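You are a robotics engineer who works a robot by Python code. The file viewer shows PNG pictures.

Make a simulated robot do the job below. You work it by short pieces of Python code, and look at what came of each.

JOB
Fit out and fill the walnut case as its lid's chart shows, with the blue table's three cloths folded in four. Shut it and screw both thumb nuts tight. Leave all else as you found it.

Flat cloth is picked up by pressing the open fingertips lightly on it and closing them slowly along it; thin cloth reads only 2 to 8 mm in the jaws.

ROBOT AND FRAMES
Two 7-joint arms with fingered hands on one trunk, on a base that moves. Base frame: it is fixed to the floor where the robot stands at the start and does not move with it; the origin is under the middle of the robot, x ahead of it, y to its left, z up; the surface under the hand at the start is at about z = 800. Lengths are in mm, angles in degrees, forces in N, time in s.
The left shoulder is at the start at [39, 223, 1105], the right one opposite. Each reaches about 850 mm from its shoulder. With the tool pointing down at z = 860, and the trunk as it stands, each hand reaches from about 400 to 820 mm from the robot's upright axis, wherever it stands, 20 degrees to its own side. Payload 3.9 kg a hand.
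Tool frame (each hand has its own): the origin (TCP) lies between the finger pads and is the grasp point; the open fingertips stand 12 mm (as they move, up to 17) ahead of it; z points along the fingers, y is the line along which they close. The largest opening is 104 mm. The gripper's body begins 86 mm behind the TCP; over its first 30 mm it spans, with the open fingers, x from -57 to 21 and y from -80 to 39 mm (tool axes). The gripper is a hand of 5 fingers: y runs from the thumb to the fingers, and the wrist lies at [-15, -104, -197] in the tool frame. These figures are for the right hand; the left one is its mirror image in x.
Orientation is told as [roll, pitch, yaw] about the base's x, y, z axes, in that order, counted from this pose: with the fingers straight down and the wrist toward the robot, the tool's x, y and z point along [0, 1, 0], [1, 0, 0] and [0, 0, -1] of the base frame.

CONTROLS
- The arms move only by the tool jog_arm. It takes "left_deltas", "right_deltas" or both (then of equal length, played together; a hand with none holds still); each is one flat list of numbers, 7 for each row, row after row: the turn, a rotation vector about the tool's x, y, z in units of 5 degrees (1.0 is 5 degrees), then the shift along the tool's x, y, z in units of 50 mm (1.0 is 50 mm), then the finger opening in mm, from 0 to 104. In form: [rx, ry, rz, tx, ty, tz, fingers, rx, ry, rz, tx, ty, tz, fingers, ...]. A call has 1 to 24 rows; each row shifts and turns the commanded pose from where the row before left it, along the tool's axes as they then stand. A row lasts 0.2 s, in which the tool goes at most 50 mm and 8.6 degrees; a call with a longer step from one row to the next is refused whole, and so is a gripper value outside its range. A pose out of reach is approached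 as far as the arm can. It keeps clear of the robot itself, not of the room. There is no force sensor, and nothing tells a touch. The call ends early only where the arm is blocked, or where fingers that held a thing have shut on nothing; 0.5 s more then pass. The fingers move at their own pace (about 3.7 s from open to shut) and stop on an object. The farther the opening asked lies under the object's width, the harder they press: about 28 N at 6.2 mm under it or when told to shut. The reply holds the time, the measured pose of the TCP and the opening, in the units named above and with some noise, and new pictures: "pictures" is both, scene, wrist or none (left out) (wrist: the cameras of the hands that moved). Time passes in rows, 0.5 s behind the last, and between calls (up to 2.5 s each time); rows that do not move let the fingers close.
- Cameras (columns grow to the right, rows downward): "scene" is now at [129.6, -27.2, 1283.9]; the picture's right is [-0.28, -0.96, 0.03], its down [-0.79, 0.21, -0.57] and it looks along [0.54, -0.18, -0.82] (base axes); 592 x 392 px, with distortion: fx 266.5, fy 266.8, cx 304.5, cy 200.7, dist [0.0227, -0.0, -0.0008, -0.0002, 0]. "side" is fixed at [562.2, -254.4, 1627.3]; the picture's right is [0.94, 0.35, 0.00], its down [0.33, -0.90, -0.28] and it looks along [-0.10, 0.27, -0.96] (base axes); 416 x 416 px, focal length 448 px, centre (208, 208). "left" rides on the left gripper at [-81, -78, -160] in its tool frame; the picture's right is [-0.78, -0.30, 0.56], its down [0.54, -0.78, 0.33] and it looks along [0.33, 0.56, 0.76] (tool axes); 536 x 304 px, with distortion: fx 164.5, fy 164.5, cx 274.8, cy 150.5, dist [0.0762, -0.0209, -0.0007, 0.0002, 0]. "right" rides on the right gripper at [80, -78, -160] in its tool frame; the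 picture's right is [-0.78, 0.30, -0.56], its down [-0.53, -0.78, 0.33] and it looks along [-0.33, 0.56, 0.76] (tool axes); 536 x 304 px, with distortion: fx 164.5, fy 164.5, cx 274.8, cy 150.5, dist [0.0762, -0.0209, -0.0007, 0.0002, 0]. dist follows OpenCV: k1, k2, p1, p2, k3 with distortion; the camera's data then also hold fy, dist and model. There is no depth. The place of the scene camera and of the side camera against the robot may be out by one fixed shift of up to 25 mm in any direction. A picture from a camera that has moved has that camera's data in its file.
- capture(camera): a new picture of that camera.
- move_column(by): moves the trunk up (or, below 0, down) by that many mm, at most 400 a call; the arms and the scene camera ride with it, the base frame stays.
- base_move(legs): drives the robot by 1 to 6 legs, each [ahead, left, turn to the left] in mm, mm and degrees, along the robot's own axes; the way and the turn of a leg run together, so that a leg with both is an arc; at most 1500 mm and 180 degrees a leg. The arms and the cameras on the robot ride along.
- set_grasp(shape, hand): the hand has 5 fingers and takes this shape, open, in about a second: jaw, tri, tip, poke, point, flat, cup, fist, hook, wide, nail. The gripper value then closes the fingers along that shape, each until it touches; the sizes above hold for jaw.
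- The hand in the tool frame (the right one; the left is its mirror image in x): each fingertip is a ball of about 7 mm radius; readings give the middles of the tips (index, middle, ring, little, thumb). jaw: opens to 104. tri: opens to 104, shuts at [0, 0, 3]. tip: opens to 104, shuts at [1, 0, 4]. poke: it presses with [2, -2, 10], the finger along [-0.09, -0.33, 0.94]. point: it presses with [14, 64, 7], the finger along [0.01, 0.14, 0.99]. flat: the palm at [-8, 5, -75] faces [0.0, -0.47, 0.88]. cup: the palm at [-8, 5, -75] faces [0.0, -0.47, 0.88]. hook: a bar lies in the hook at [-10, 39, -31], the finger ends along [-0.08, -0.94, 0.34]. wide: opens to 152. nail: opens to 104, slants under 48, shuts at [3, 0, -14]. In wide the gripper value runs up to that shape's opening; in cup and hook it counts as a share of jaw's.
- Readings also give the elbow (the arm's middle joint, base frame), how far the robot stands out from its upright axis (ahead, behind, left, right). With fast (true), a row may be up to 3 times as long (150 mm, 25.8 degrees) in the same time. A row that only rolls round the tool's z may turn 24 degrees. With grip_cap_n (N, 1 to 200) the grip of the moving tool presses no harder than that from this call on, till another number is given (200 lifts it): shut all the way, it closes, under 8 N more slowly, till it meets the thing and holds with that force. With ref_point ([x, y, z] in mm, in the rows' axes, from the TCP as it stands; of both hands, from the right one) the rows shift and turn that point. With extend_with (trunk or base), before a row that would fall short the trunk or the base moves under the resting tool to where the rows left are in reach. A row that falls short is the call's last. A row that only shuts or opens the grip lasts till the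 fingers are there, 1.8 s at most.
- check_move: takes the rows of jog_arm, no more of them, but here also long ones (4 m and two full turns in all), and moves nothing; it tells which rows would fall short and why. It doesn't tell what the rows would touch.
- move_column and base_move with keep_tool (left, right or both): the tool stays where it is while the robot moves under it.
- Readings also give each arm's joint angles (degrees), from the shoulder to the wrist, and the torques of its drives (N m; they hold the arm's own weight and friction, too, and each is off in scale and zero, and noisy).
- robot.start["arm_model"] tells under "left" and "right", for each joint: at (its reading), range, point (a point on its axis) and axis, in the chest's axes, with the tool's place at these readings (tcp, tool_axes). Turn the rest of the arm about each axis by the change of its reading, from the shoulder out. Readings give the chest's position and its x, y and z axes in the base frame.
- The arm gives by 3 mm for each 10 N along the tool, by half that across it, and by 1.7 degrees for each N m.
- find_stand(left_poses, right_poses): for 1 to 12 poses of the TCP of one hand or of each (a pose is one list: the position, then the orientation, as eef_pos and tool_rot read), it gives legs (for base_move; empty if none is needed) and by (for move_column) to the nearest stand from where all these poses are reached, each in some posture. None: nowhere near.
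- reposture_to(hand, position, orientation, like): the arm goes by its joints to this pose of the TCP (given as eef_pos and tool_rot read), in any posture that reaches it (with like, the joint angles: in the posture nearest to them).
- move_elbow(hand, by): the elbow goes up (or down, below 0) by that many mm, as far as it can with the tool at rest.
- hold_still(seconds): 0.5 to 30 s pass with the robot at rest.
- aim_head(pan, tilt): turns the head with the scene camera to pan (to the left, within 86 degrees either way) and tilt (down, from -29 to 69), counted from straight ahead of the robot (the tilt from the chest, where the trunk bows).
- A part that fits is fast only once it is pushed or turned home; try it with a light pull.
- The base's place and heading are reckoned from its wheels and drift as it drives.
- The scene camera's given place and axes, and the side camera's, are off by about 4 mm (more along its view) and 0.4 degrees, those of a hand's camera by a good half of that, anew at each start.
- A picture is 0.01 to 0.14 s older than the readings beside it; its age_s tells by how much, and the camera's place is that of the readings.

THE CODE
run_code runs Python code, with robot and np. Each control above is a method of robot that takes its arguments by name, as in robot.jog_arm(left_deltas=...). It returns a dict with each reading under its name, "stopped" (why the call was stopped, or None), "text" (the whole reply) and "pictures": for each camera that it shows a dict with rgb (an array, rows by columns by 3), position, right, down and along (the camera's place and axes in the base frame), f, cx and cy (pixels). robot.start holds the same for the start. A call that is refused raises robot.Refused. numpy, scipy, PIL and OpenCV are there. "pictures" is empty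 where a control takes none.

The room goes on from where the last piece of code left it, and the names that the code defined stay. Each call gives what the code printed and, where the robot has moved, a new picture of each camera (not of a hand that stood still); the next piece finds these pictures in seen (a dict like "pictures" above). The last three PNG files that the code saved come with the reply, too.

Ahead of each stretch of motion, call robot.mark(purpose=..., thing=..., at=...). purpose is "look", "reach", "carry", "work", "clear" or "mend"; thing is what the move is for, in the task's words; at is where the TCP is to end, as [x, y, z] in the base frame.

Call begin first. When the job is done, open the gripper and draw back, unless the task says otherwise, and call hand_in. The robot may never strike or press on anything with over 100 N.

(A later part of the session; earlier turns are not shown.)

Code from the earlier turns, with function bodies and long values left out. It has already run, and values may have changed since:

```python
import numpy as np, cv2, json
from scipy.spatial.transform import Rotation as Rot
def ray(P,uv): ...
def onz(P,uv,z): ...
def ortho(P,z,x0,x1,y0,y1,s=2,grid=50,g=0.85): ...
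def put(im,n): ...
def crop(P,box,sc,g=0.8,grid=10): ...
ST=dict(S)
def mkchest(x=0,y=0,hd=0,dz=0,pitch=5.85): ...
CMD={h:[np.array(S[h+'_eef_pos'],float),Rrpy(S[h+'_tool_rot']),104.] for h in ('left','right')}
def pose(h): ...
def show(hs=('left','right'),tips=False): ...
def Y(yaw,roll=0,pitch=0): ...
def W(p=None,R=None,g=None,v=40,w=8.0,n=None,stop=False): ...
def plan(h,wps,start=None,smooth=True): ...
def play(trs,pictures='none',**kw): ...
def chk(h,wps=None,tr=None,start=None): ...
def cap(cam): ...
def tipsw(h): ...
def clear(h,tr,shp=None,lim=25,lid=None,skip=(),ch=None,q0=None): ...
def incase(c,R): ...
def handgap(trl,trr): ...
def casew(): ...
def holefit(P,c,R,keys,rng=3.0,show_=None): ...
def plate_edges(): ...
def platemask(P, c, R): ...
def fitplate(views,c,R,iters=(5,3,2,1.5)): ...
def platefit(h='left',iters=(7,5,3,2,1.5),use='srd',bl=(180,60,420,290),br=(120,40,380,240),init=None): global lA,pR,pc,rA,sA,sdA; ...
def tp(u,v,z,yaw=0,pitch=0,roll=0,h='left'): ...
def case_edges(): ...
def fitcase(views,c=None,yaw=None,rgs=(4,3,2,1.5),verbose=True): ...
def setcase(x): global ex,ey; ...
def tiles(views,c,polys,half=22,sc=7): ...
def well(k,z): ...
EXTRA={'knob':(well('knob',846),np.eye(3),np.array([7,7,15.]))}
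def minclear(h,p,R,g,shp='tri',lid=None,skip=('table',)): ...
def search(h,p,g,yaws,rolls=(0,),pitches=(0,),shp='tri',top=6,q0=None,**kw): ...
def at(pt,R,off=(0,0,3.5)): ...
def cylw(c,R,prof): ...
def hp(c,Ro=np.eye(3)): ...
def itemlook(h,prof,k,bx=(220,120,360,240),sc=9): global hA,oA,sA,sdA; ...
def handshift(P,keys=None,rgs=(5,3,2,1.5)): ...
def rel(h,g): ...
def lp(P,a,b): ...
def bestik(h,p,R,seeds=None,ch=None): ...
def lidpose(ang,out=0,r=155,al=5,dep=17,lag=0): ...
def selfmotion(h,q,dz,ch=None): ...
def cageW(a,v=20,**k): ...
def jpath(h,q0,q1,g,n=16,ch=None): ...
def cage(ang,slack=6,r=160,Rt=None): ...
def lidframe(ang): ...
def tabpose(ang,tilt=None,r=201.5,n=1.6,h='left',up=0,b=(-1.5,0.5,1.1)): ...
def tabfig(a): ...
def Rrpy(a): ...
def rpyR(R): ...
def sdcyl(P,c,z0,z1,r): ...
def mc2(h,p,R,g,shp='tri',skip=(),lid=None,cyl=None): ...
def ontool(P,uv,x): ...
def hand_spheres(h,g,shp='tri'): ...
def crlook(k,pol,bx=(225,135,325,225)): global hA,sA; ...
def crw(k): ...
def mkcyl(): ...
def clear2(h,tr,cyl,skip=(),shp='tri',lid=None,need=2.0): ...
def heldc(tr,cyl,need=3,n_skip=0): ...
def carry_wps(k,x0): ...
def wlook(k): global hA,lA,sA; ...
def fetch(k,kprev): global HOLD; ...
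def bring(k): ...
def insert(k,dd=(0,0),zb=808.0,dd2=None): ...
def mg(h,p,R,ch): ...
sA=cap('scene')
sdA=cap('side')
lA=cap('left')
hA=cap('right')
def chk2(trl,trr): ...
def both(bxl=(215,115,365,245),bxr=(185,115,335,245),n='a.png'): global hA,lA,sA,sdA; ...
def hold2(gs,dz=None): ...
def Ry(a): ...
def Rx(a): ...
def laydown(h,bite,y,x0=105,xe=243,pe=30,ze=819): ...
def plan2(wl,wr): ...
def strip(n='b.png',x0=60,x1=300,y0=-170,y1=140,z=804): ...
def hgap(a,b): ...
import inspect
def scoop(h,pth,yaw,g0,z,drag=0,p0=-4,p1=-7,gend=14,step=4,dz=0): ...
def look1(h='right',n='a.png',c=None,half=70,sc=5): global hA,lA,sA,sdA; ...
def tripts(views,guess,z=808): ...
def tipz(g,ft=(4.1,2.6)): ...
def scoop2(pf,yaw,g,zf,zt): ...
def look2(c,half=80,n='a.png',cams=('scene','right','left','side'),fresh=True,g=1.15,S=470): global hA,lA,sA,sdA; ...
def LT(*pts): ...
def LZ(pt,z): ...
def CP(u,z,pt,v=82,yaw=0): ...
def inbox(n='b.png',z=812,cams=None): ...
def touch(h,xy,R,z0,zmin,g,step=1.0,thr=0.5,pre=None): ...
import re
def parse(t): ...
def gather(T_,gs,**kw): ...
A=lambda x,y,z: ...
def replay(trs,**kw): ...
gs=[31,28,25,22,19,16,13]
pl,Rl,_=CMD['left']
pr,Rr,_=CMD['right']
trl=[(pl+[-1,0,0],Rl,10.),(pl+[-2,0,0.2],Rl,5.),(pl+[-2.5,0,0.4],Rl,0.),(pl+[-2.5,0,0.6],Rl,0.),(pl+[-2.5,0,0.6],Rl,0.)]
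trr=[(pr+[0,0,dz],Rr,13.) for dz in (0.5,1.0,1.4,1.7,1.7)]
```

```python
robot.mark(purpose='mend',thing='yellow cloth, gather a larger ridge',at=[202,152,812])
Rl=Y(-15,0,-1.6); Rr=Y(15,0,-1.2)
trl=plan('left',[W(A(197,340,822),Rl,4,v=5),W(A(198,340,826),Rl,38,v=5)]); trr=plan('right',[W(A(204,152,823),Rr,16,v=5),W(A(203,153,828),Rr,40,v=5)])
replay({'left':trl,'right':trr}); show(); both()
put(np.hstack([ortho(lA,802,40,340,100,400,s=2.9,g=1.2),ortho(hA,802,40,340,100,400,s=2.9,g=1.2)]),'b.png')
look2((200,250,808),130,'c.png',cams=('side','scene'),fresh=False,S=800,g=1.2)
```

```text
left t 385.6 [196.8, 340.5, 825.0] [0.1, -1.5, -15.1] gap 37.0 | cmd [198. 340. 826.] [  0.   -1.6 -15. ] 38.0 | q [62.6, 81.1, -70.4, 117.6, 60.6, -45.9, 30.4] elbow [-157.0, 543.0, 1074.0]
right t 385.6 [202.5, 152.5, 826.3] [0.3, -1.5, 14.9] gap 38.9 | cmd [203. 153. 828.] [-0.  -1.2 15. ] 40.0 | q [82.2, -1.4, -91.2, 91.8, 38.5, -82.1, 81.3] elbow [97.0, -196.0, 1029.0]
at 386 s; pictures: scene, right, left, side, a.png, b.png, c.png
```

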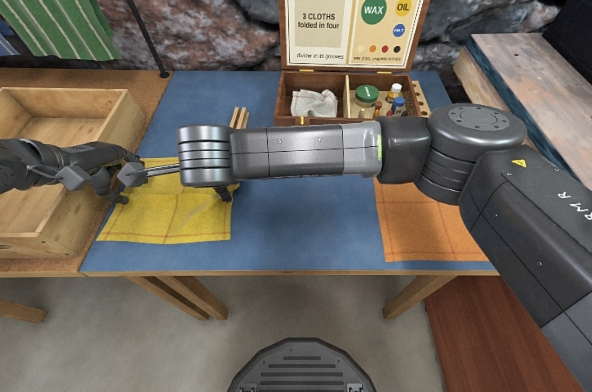

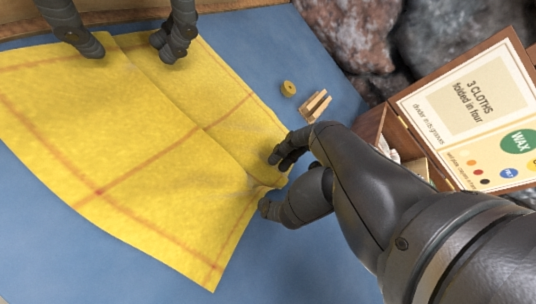

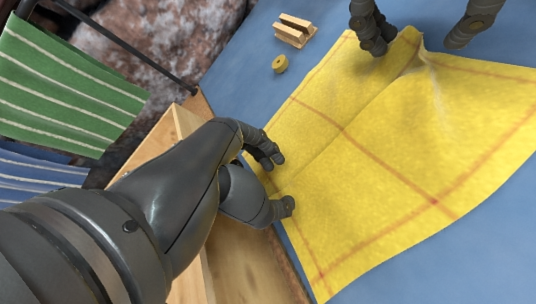

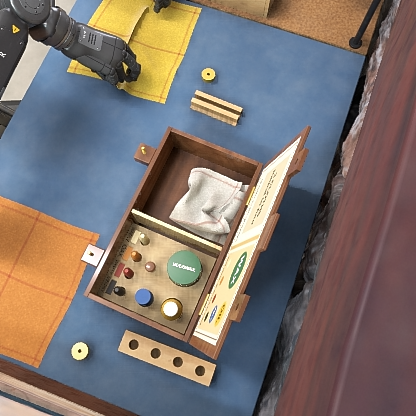

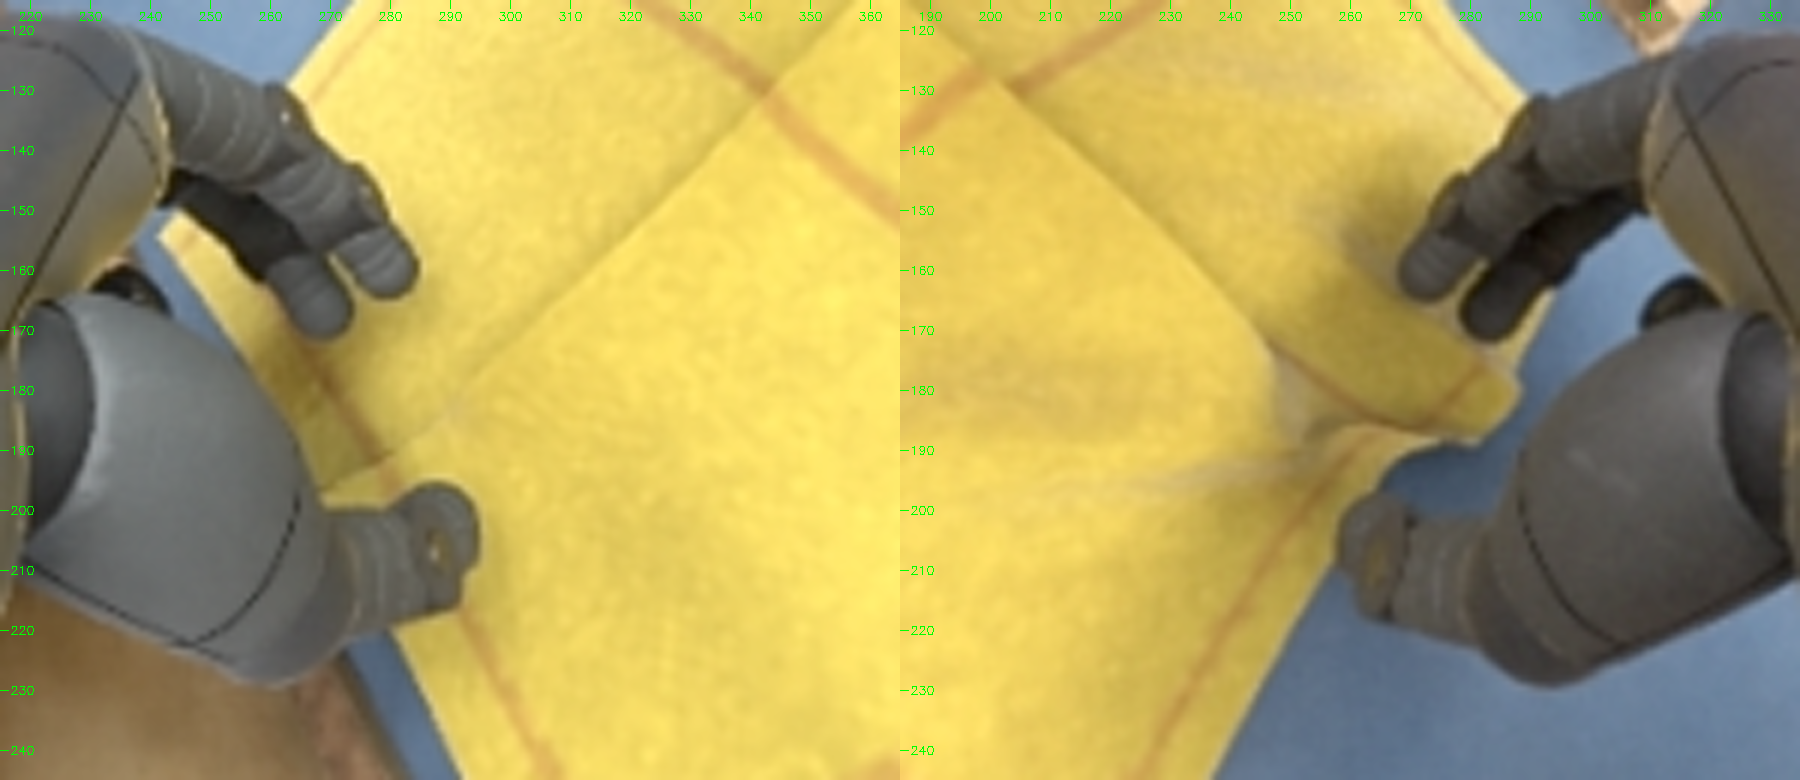

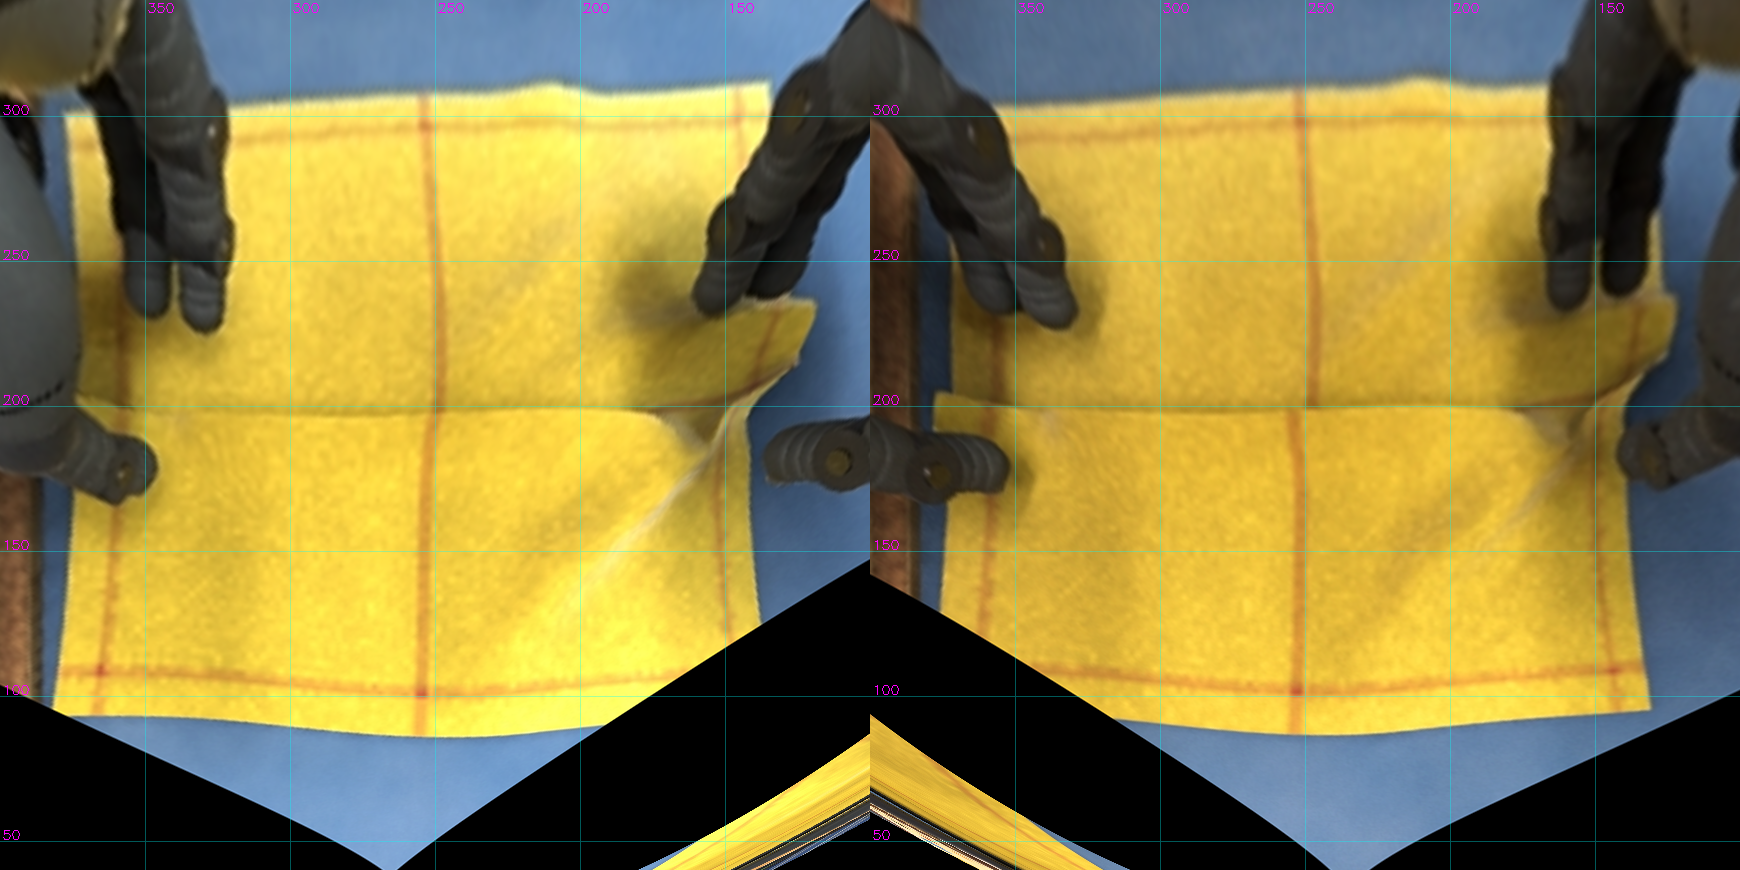

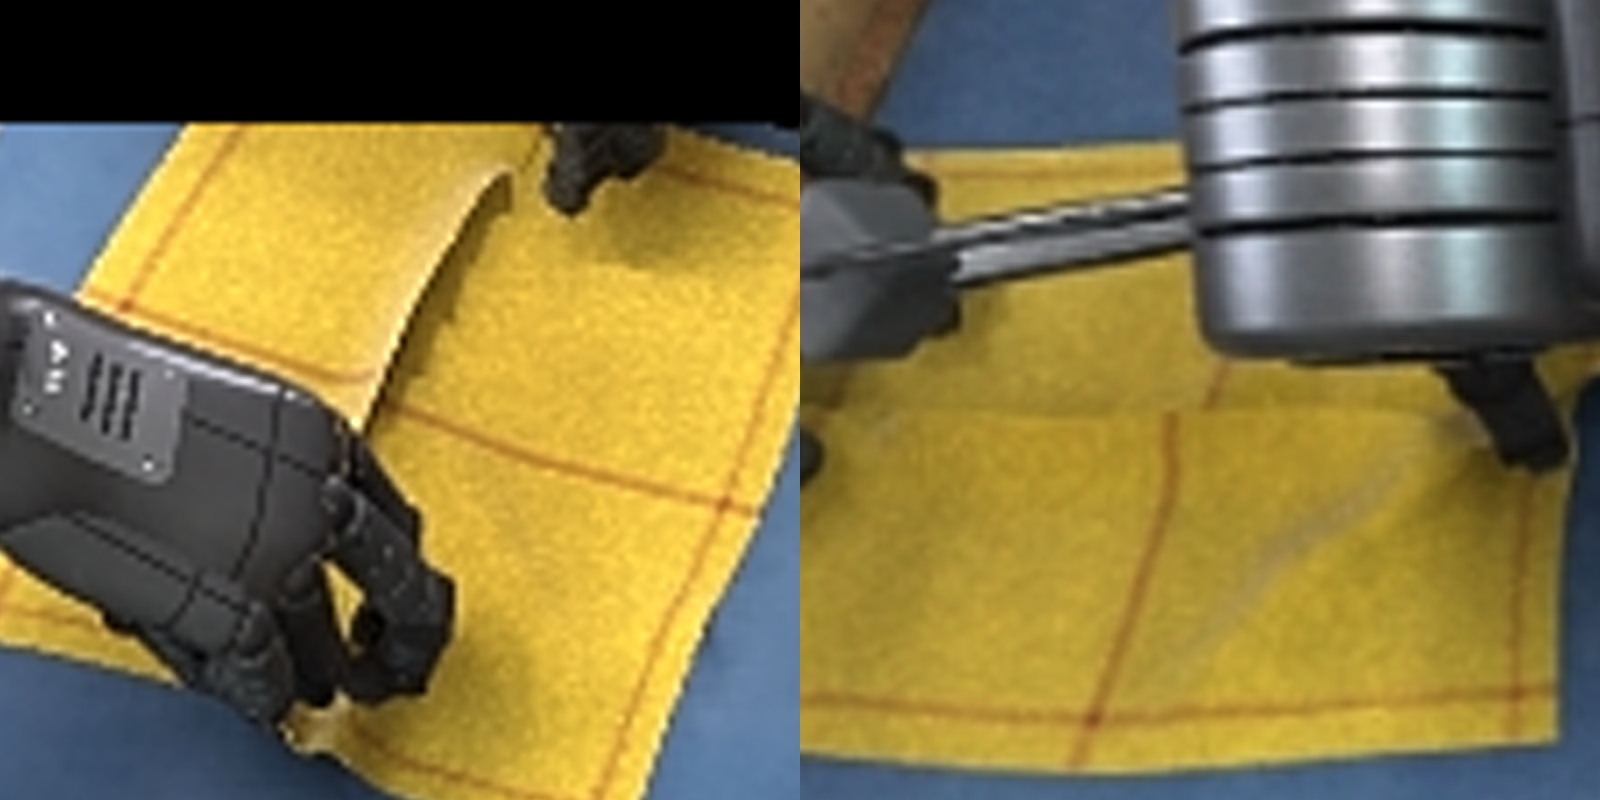

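```python
h='left'; Rl=Y(-12,0,-1.0); d=np.array([np.cos(np.radians(12)),-np.sin(np.radians(12)),0])
p0=A(198.5,329,809.9); g0=40
tr=plan(h,[W(p0+[0,0,5],Rl,g0,v=7),W(p0,Rl,g0,v=2.5)])
tr+=[(p0+d*(g0-g)/2+[2*(g0-g)/24,0,0],Y(-12,0,-1.0-1.2*(g0-g)/24),float(g)) for g in (37,34,31,28,25,22,19,16)]
handgap(tr,[CMD['right']])
if min(hgap(t,CMD['right'])[0] for t in tr)>4:
    robot.mark(purpose='work',thing='yellow cloth, gather a ridge',at=[float(x) for x in tr[-1][0]])
    replay({h:tr},grip_cap_n=12); show(h,True); print(tipsw(h)[[0,1,4]])
    look2(pose(h)[0],45,cams=('left','right','side','scene'),g=1.1)
```

```text
hands (4, 'cam', 'cam', 3)
at 386 s; pictures: none, as the robot has not moved
```

```python
trr=plan('right',[W(A(203,146,840),Y(24,0,-1),40,v=8,w=4)])
handgap(tr,trr)
if min(hgap(t,trr[min(i,len(trr)-1)])[0] for i,t in enumerate(tr))>12:
    robot.mark(purpose='work',thing='yellow cloth, gather a ridge',at=[float(x) for x in tr[-1][0]])
    replay({h:tr,'right':trr},grip_cap_n=12); show(h,True); print(tipsw(h)[[0,1,4]])
    look2(pose(h)[0],45,cams=('left','right','side','scene'),g=1.1)
```

```text
hands (20, 'cam', 'cam', 0)
left t 388.8 [210.0, 327.0, 810.4] [0.1, -2.0, -11.9] gap 14.1 | cmd [212.2 326.5 809.9] [ -0.   -2.2 -12. ] 16.0 | q [61.1, 76.9, -70.4, 116.5, 53.2, -47.6, 38.5] elbow [-138.0, 537.0, 1059.0]
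   tips [[-8.4, 11.2, 3.5], [9.6, 11.0, 1.6], [25.2, -3.8, -65.1], [37.0, -5.1, -70.1], [-2.1, -7.8, 1.6]] torques [7.42, 6.6, 5.61, 0.39, -0.6, 0.42, -0.05]
[[219.3 316.5 807.3]
 [222.8 334.1 809.2]
 [202.  326.5 808.5]]
at 389 s; pictures: scene, right, left, side, a.png
```

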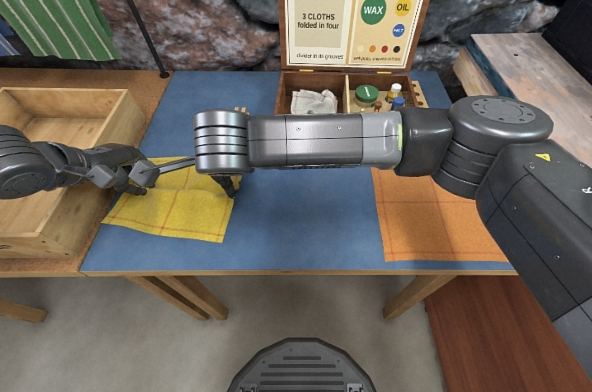

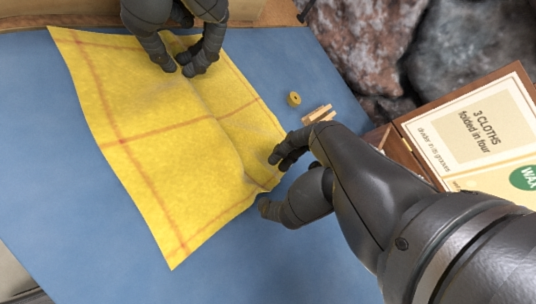

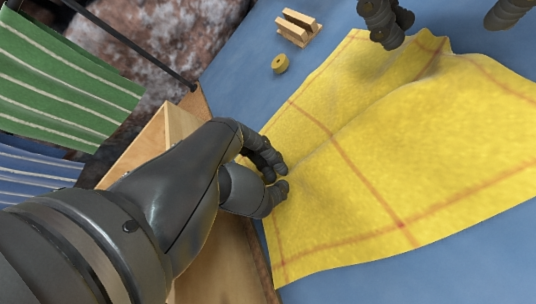

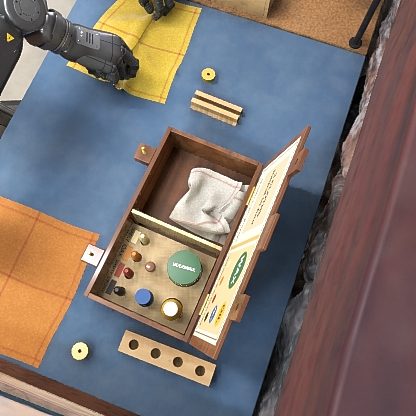

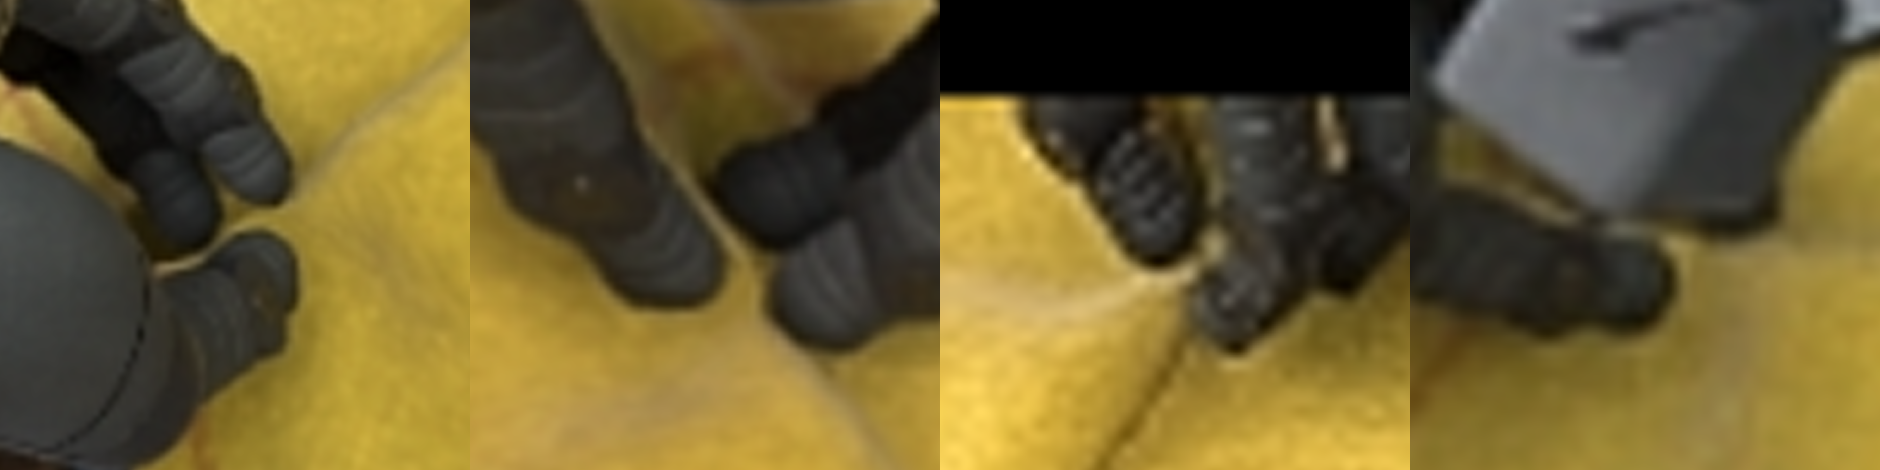

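```python
put(np.hstack([ortho(lA,802,100,330,100,400,s=2.9,g=1.2),ortho(hA,802,100,330,100,400,s=2.9,g=1.2)]),'b.png')
look2((205,250,808),130,'c.png',cams=('side','right','left'),fresh=False,S=620,g=1.3)
```

```text
at 389 s; pictures: b.png, c.png
```

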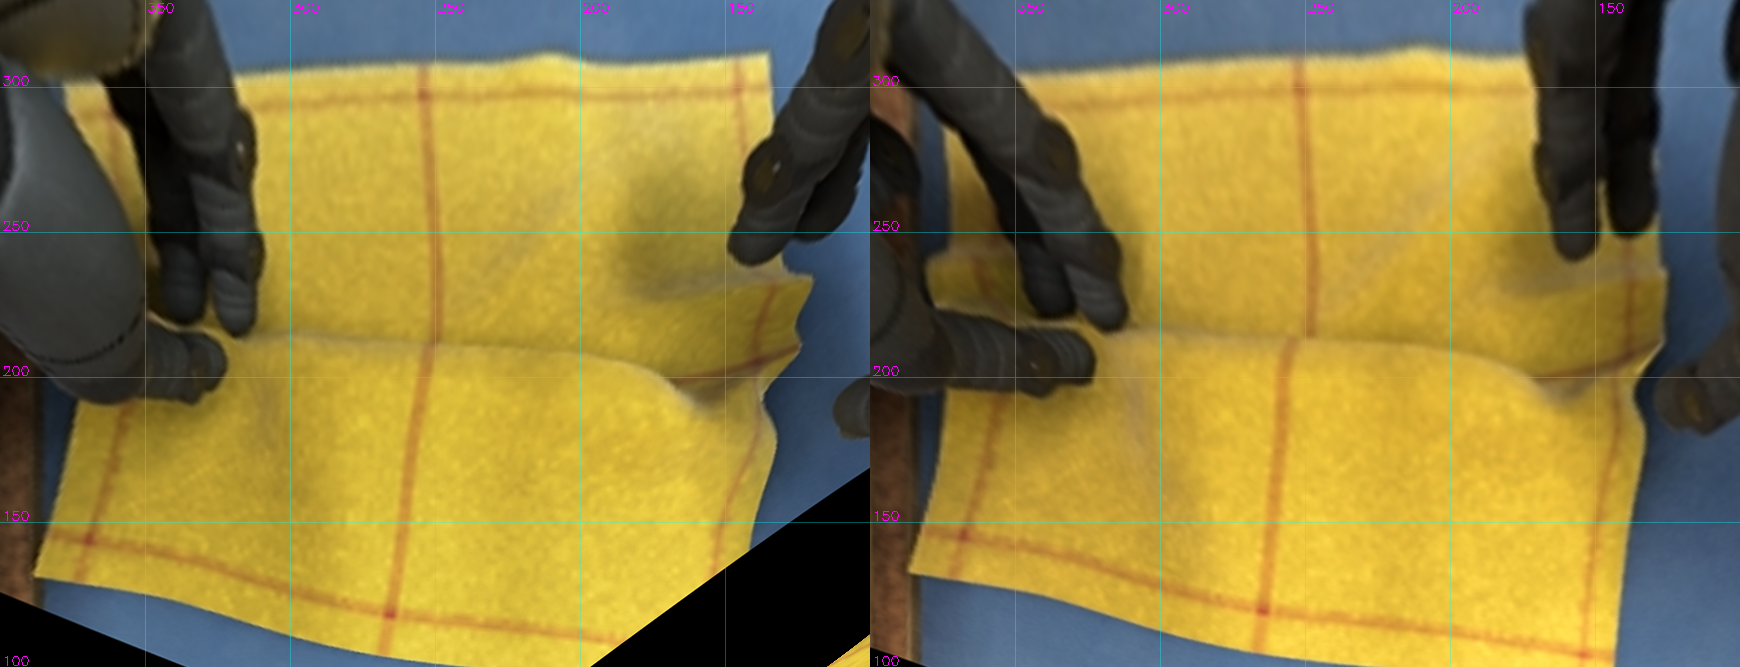

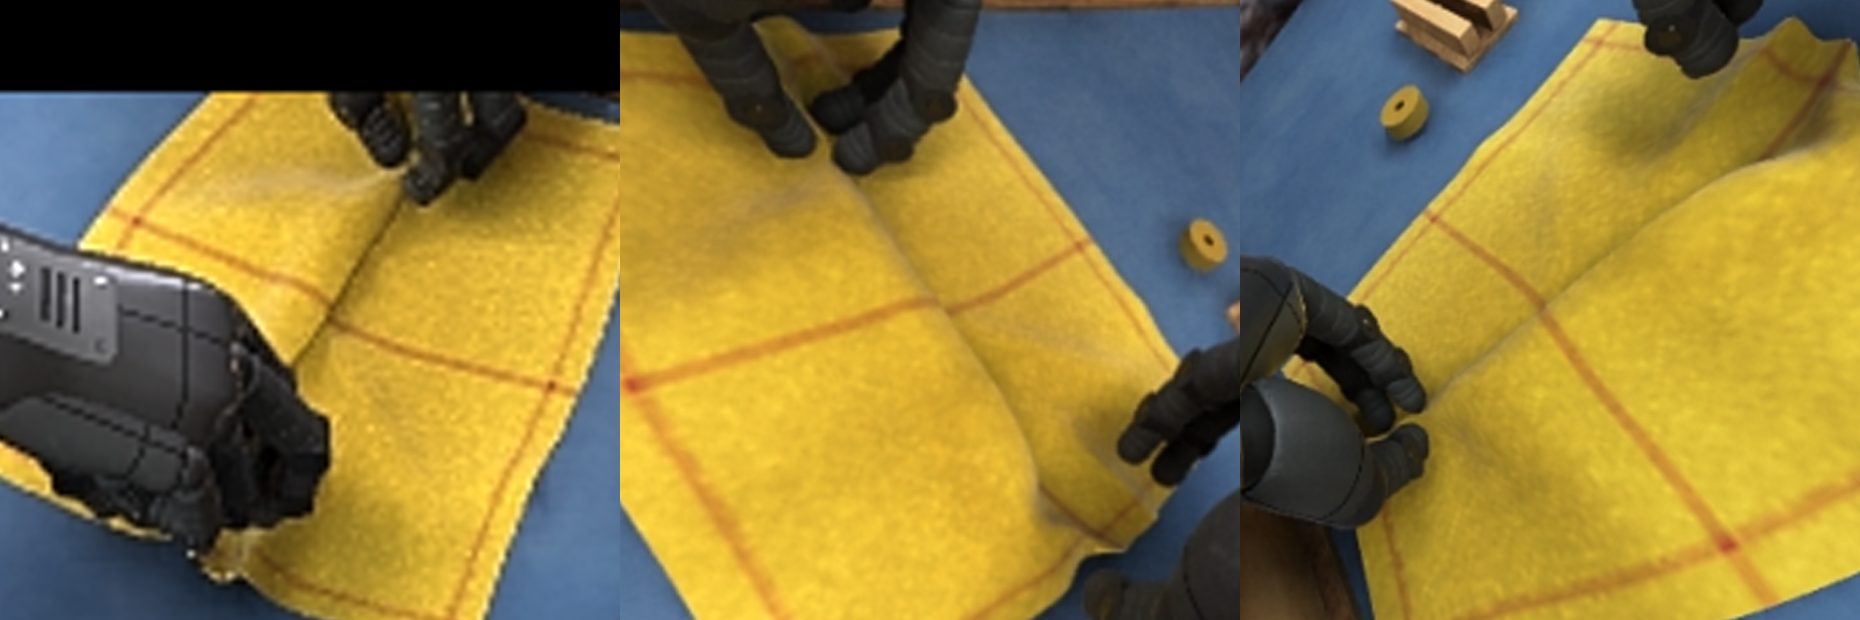

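```python
P=sA
put(crop(P,(70,245,330,330),6,0.8),'a.png')
for uv in ((300,270.3),(300,275.0)): print(onz(P,uv,800))
o,v=ray(P,(300,275.3)); print('lower edge z if x=37:',(o+v*(37-o[0])/v[0]))
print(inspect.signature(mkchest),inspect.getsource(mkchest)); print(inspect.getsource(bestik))
print(robot.start.get('text','')[:1500])
```

```text
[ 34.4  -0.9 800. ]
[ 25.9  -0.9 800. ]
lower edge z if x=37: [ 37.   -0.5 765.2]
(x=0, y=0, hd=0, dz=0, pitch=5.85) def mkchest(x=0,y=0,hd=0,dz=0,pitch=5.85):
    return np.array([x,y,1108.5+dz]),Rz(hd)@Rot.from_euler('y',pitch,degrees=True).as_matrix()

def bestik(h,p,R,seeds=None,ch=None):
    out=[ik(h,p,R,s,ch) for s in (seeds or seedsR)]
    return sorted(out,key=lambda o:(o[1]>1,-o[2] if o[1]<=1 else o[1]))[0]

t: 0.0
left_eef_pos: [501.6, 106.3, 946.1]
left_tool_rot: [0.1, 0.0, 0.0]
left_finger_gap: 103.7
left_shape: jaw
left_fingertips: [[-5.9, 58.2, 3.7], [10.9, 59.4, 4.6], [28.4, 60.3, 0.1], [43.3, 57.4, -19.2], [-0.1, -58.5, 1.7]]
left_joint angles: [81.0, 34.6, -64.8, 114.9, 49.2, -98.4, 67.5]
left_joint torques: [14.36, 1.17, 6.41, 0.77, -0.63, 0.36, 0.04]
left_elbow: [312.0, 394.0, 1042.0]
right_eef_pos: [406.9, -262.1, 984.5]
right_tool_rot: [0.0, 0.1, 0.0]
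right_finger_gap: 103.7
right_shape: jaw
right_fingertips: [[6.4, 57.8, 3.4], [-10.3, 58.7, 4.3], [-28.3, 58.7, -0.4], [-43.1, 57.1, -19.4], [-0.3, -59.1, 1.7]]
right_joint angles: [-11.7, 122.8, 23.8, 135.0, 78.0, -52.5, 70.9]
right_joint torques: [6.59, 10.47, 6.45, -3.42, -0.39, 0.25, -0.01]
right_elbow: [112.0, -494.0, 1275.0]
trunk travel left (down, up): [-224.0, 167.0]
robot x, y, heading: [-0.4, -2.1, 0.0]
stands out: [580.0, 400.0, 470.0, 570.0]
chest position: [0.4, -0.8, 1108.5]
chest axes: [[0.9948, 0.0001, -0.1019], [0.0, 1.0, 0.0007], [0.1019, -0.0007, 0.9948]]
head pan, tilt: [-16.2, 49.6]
at 389 s; pictures: a.png
```

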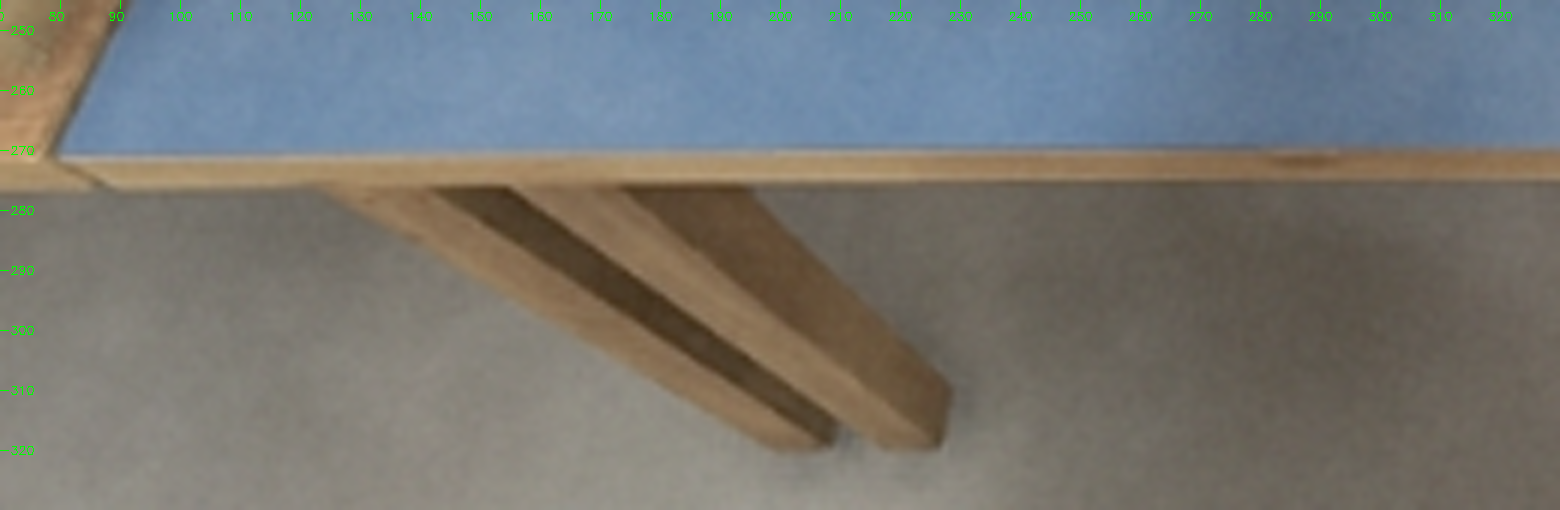

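```python
def chkpose(h,p,R,g=40):
    tr=plan(h,[W((p[0]+20,p[1],900),Rot.from_matrix([CMD[h][1],R]).mean().as_matrix(),g,v=25),W(np.array(p)+[-25,0,30],R,g,v=25),W(p,R,g,v=15)])
    t=chk(h,tr=tr); return t.split('\n')[0][:230]
for bx in (-257,-330,-400):
    ch=mkchest(bx,0,0)
    for pt in (-45,-60):
        out=[]
        for k,y,yaw in (('left',350,-15),('right',160,20),('left',95,-20),('right',-95,20),('left',0,-20),('left',-190,-30),('right',-380,10)):
            q,e,m=bestik(k,A(18,y,790),Y(yaw,0,pt),seeds=[np.array(ST[k+'_joint angles']),np.array([30,60,-60,120,60,-20,40.]),np.array([0,40,-30,120,30,0,20.])],ch=ch)
            out.append((round(m) if e<1 else -round(e)))
        print(bx,pt,out)
for k,y,yaw in (('left',350,-15),('right',160,20),('left',95,-20),('right',-95,20)):
    print(k,y,chkpose(k,(18,y,790),Y(yaw,0,-55)))
```

```text
-257 -45 [17, 26, 4, 4, 11, 26, 19]
-257 -60 [24, 27, 16, 16, 21, 29, 25]
-330 -45 [20, 27, 9, 9, 15, 27, 20]
-330 -60 [28, 27, 19, 19, 24, 29, 28]
-400 -45 [27, 27, 16, 16, 21, 28, 28]
-400 -60 [36, 27, 25, 25, 30, 28, 37]
left 350 left hand would fall short: row 8, 9 (row 8: joint 4 at its end (1 is at the shoulder); short by 22.0 mm and 3.0 degrees; another posture of the arm reaches the last pose; with extend_with the robot looks for a place from which th
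right 160 right hand would fall short: row 8, 9, 10, 11, 12 (row 8: the arm would meet the robot's body; short by 4.0 mm and 1.0 degrees; another posture of the arm reaches the last pose; with extend_with the robot looks for a place from wh
left 95 left hand would fall short: row 7, 8, 9, 10, 11, 12, 13, 14, 15, 16, 17 (row 7: joint 4 at its end (1 is at the shoulder); short by 19.0 mm and 2.0 degrees; another posture of the arm reaches the last pose; with extend_with the ro
right -95 right hand would fall short: row 9, 10, 11, 12, 13, 14, 15, 16, 17 (row 9: joint 4 at its end (1 is at the shoulder); short by 13.0 mm and 1.0 degrees; another posture of the arm reaches the last pose; with extend_with the robot l
at 389 s; pictures: scene, side
```

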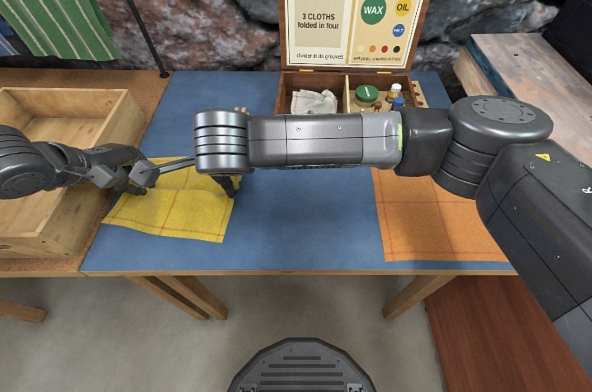

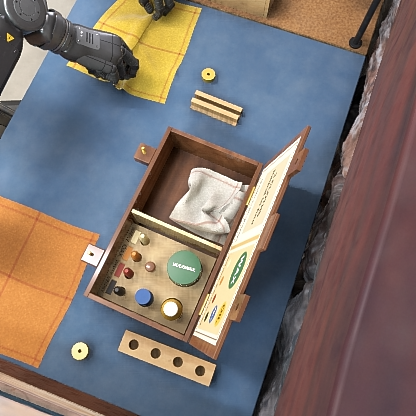

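```python
def thumb(h,pt,R,g=30):
    return np.array(pt,float)-R@np.array([0,-(g/2+7.8),2.8])
Rl=Y(-18,0,-14); Rr=Y(20,0,-14)
ZL,ZR=808.35,809.8
pl=thumb('left',(133,344,ZL),Rl); pr=thumb('right',(104,166,ZR),Rr)
print(pl,pr,mc2('left',pl,Rl,30,cyl={})[:1],mc2('left',pl+[155,0,2],Rl,30,cyl={})[:2],mc2('right',pr+[200,0,2],Rr,30,cyl={})[:2],hgap((pl,Rl,30),(pr+[28,0,0],Rr,30)))
print([mg('left',pl+[dx,0,0],Rl,None) for dx in (0,155)],[mg('right',pr+[dx,0,0],Rr,None) for dx in (0,200)]); print(EXTRA.keys())
trl=plan('left',[W(CMD['left'][0]+[-2,0,10],None,24,v=5),W(pl+[25,0,22],Rl,30,v=16),W(pl+[0,0,6],Rl,30,v=12)])
trr=plan('right',[W(pr+[25,0,28],Rr,30,v=16),W(pr+[0,0,6],Rr,30,v=10)])
handgap(trl,trr); clear('left',trl,skip=('table',)); print(chk('left',tr=trl)[:80]); print(chk('right',tr=trr)[:200])
```

```text
[153.4 337.4 816.6] [124.2 173.3 818. ] [(7.8, 'crate', 'palm')] [(9.2, 'crate', 'palm'), (136.9, 'drack', 'finger')] [(10.3, 'drack', 'finger'), (65.9, 'front', 'curled')] (34, 'cam', 'cam')
[17, 46] [19, 19]
dict_keys(['drack', 'rack'])
hands (32, 'cam', 'cam', 0)
ik err 0.0 margin 16 end q [ 54.  93. -75. 128.  34. -24.  51.] {'crate': (11.7, 'palm', 8)}
every row is in reach
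left fingertips at the last pose, as now bent (base frame)
every row is in reach
right fingertips at the last pose, as now bent (base frame): [[147.0, 190.0, 825.0], [152.0, 174.0, 825.0], [113.0, 143.0, 875.0], [114.0, 132.0, 881.0], [99.0, 164.0, 813.0]]
at 389 s; pictures: scene, side
```

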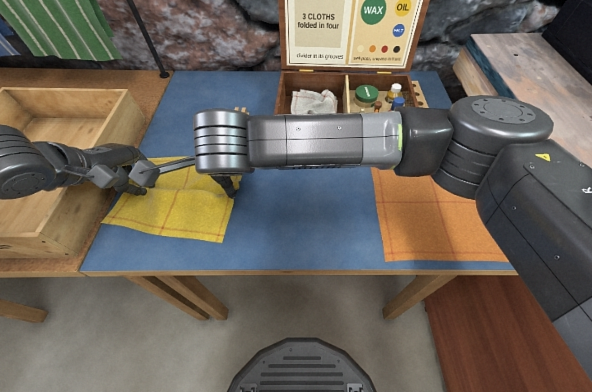

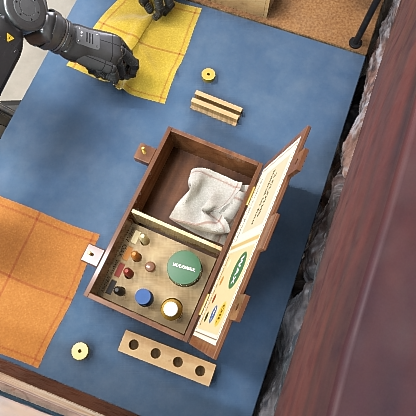

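```python
robot.mark(purpose='reach',thing='yellow cloth, near edge',at=[float(x) for x in pr])
replay({'left':trl,'right':trr}); show(tips=True); print(tipsw('left')[4],tipsw('right')[4])
def yel(x0=60,x1=340,y0=100,y1=400,z=802,cams='lr',n='b.png',s=2.9):
    global lA,hA,sA,sdA
    lA=cap('left'); hA=cap('right'); sA=cap('scene'); sdA=cap('side'); D={'l':lA,'r':hA,'s':sA,'d':sdA}
    put(np.hstack([ortho(D[k],z,x0,x1,y0,y1,s=s,g=1.2) for k in cams]),n)
yel()
```

```text
left t 392.0 [152.9, 337.8, 821.1] [0.0, -13.9, -18.1] gap 29.6 | cmd [153.4 337.4 822.6] [  0. -14. -18.] 30.0 | q [54.2, 93.4, -75.5, 127.6, 33.9, -23.7, 50.9] elbow [-215.0, 550.0, 1110.0]
   tips [[-9.1, 22.0, 3.9], [8.9, 22.8, 4.0], [24.4, -6.6, -56.5], [36.0, -8.1, -61.9], [0.8, -22.5, 2.9]] torques [5.8, 8.29, 5.75, 1.49, -0.18, 0.61, -0.02]
right t 392.0 [124.1, 173.1, 822.9] [-0.1, -14.0, 20.0] gap 28.2 | cmd [124.2 173.3 824. ] [  0. -14.  20.] 30.0 | q [69.8, -3.6, -92.5, 107.0, 13.8, -93.9, 84.6] elbow [72.0, -184.0, 963.0]
   tips [[8.9, 21.9, 4.2], [-10.1, 22.4, 4.2], [-24.8, -7.3, -55.3], [-35.6, -8.5, -62.1], [-0.1, -22.4, 2.3]] torques [11.48, -3.62, 7.82, 3.3, -0.72, 0.09, -0.03]
[133.1 345.1 812.9] [104.2 165.8 815.2]
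at 392 s; pictures: scene, right, left, side, b.png
```

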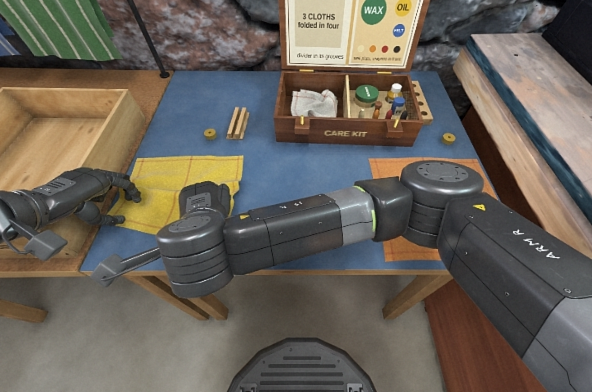

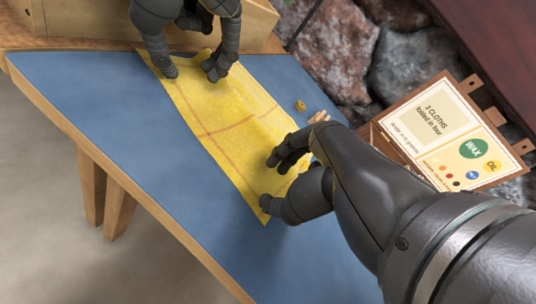

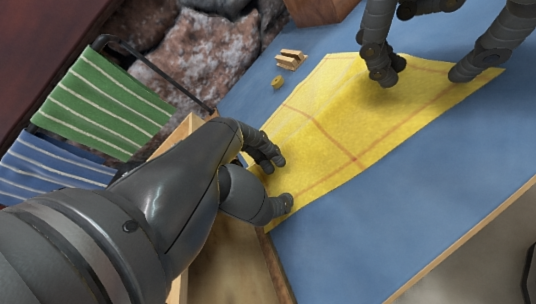

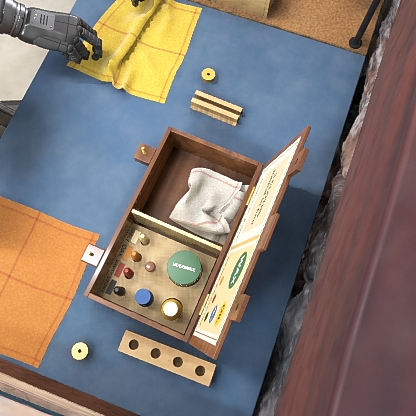

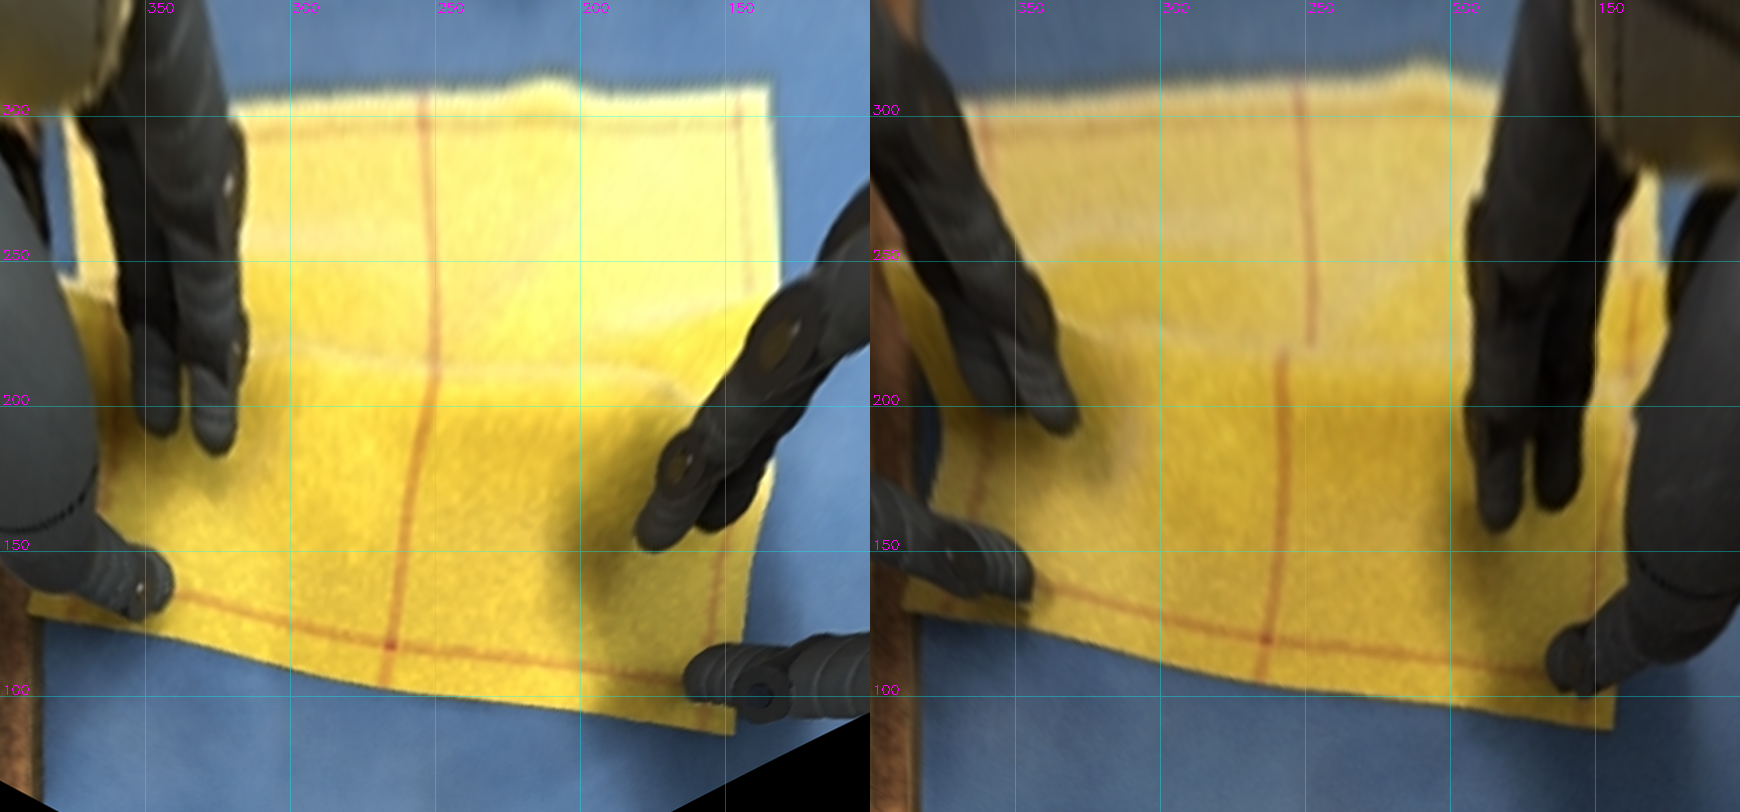

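```python
look2((205,250,808),135,'a.png',cams=('side','scene','right'),fresh=False,S=620,g=1.3)
```

```text
at 392 s; pictures: a.png
```

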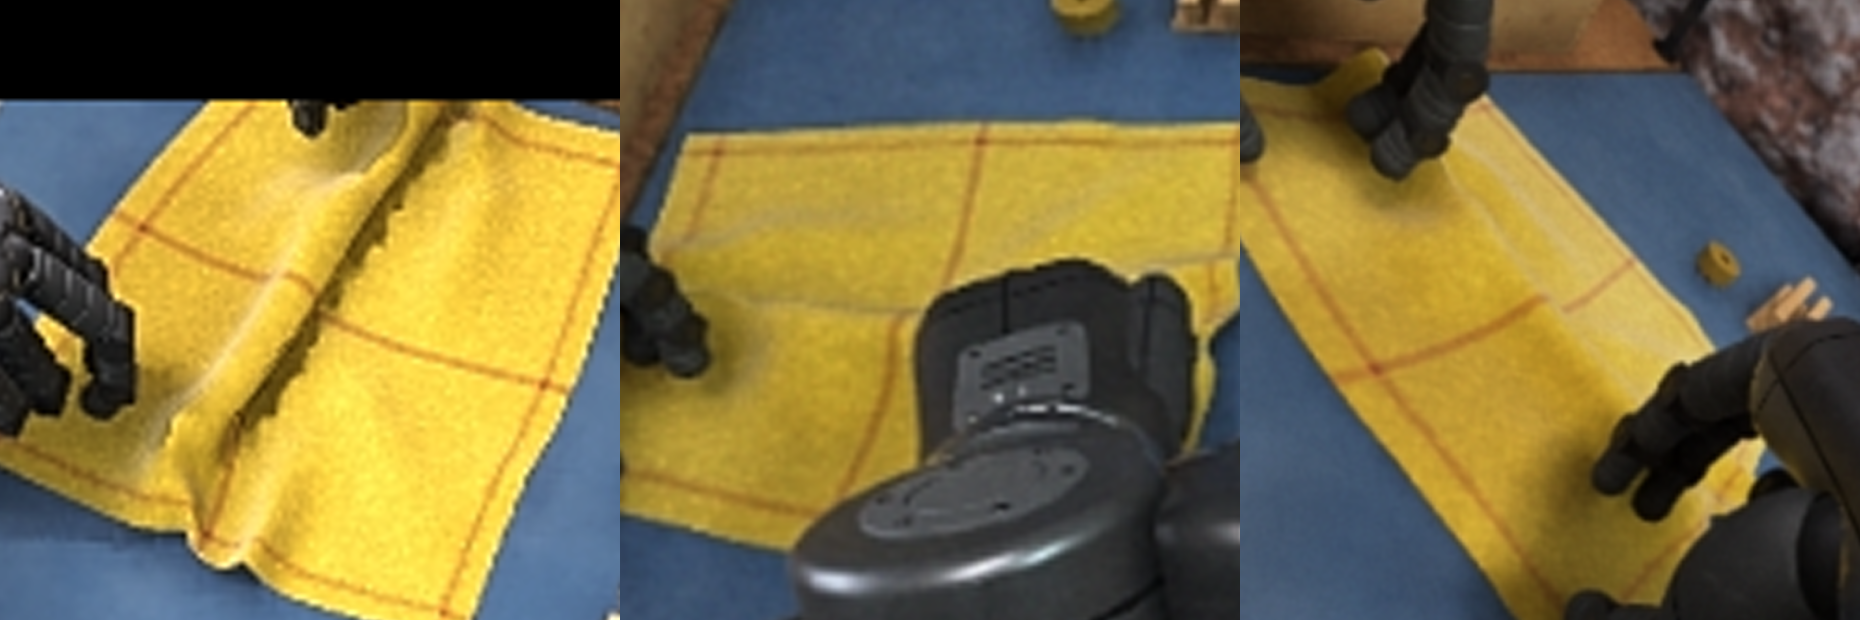

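```python
for pt in ((207,548),(222,490),(238,440),(325,315),(305,283),(272,272),(435,105)): print(pt,np.round(LZ(pt,803),0))
im=[cap('side')['rgb'].astype(float) for _ in range(6)]; P=dict(sdA); P['rgb']=np.clip(np.mean(im,0),0,255).astype(np.uint8)
o=ortho(P,803,90,330,110,370,s=3.6,g=1.0)
lab=cv2.cvtColor(o,cv2.COLOR_RGB2LAB); a=np.clip((lab[...,1].astype(float)-118)*9,0,255).astype(np.uint8)
put(np.hstack([o,np.dstack([a]*3)]),'a.png')
```

```text
(207, 548) [207. 139. 803.]
(222, 490) [203. 165. 803.]
(238, 440) [200. 188. 803.]
(325, 315) [209. 253. 803.]
(305, 283) [196. 264. 803.]
(272, 272) [181. 264. 803.]
(435, 105) [213. 363. 803.]
at 392 s; pictures: a.png
```

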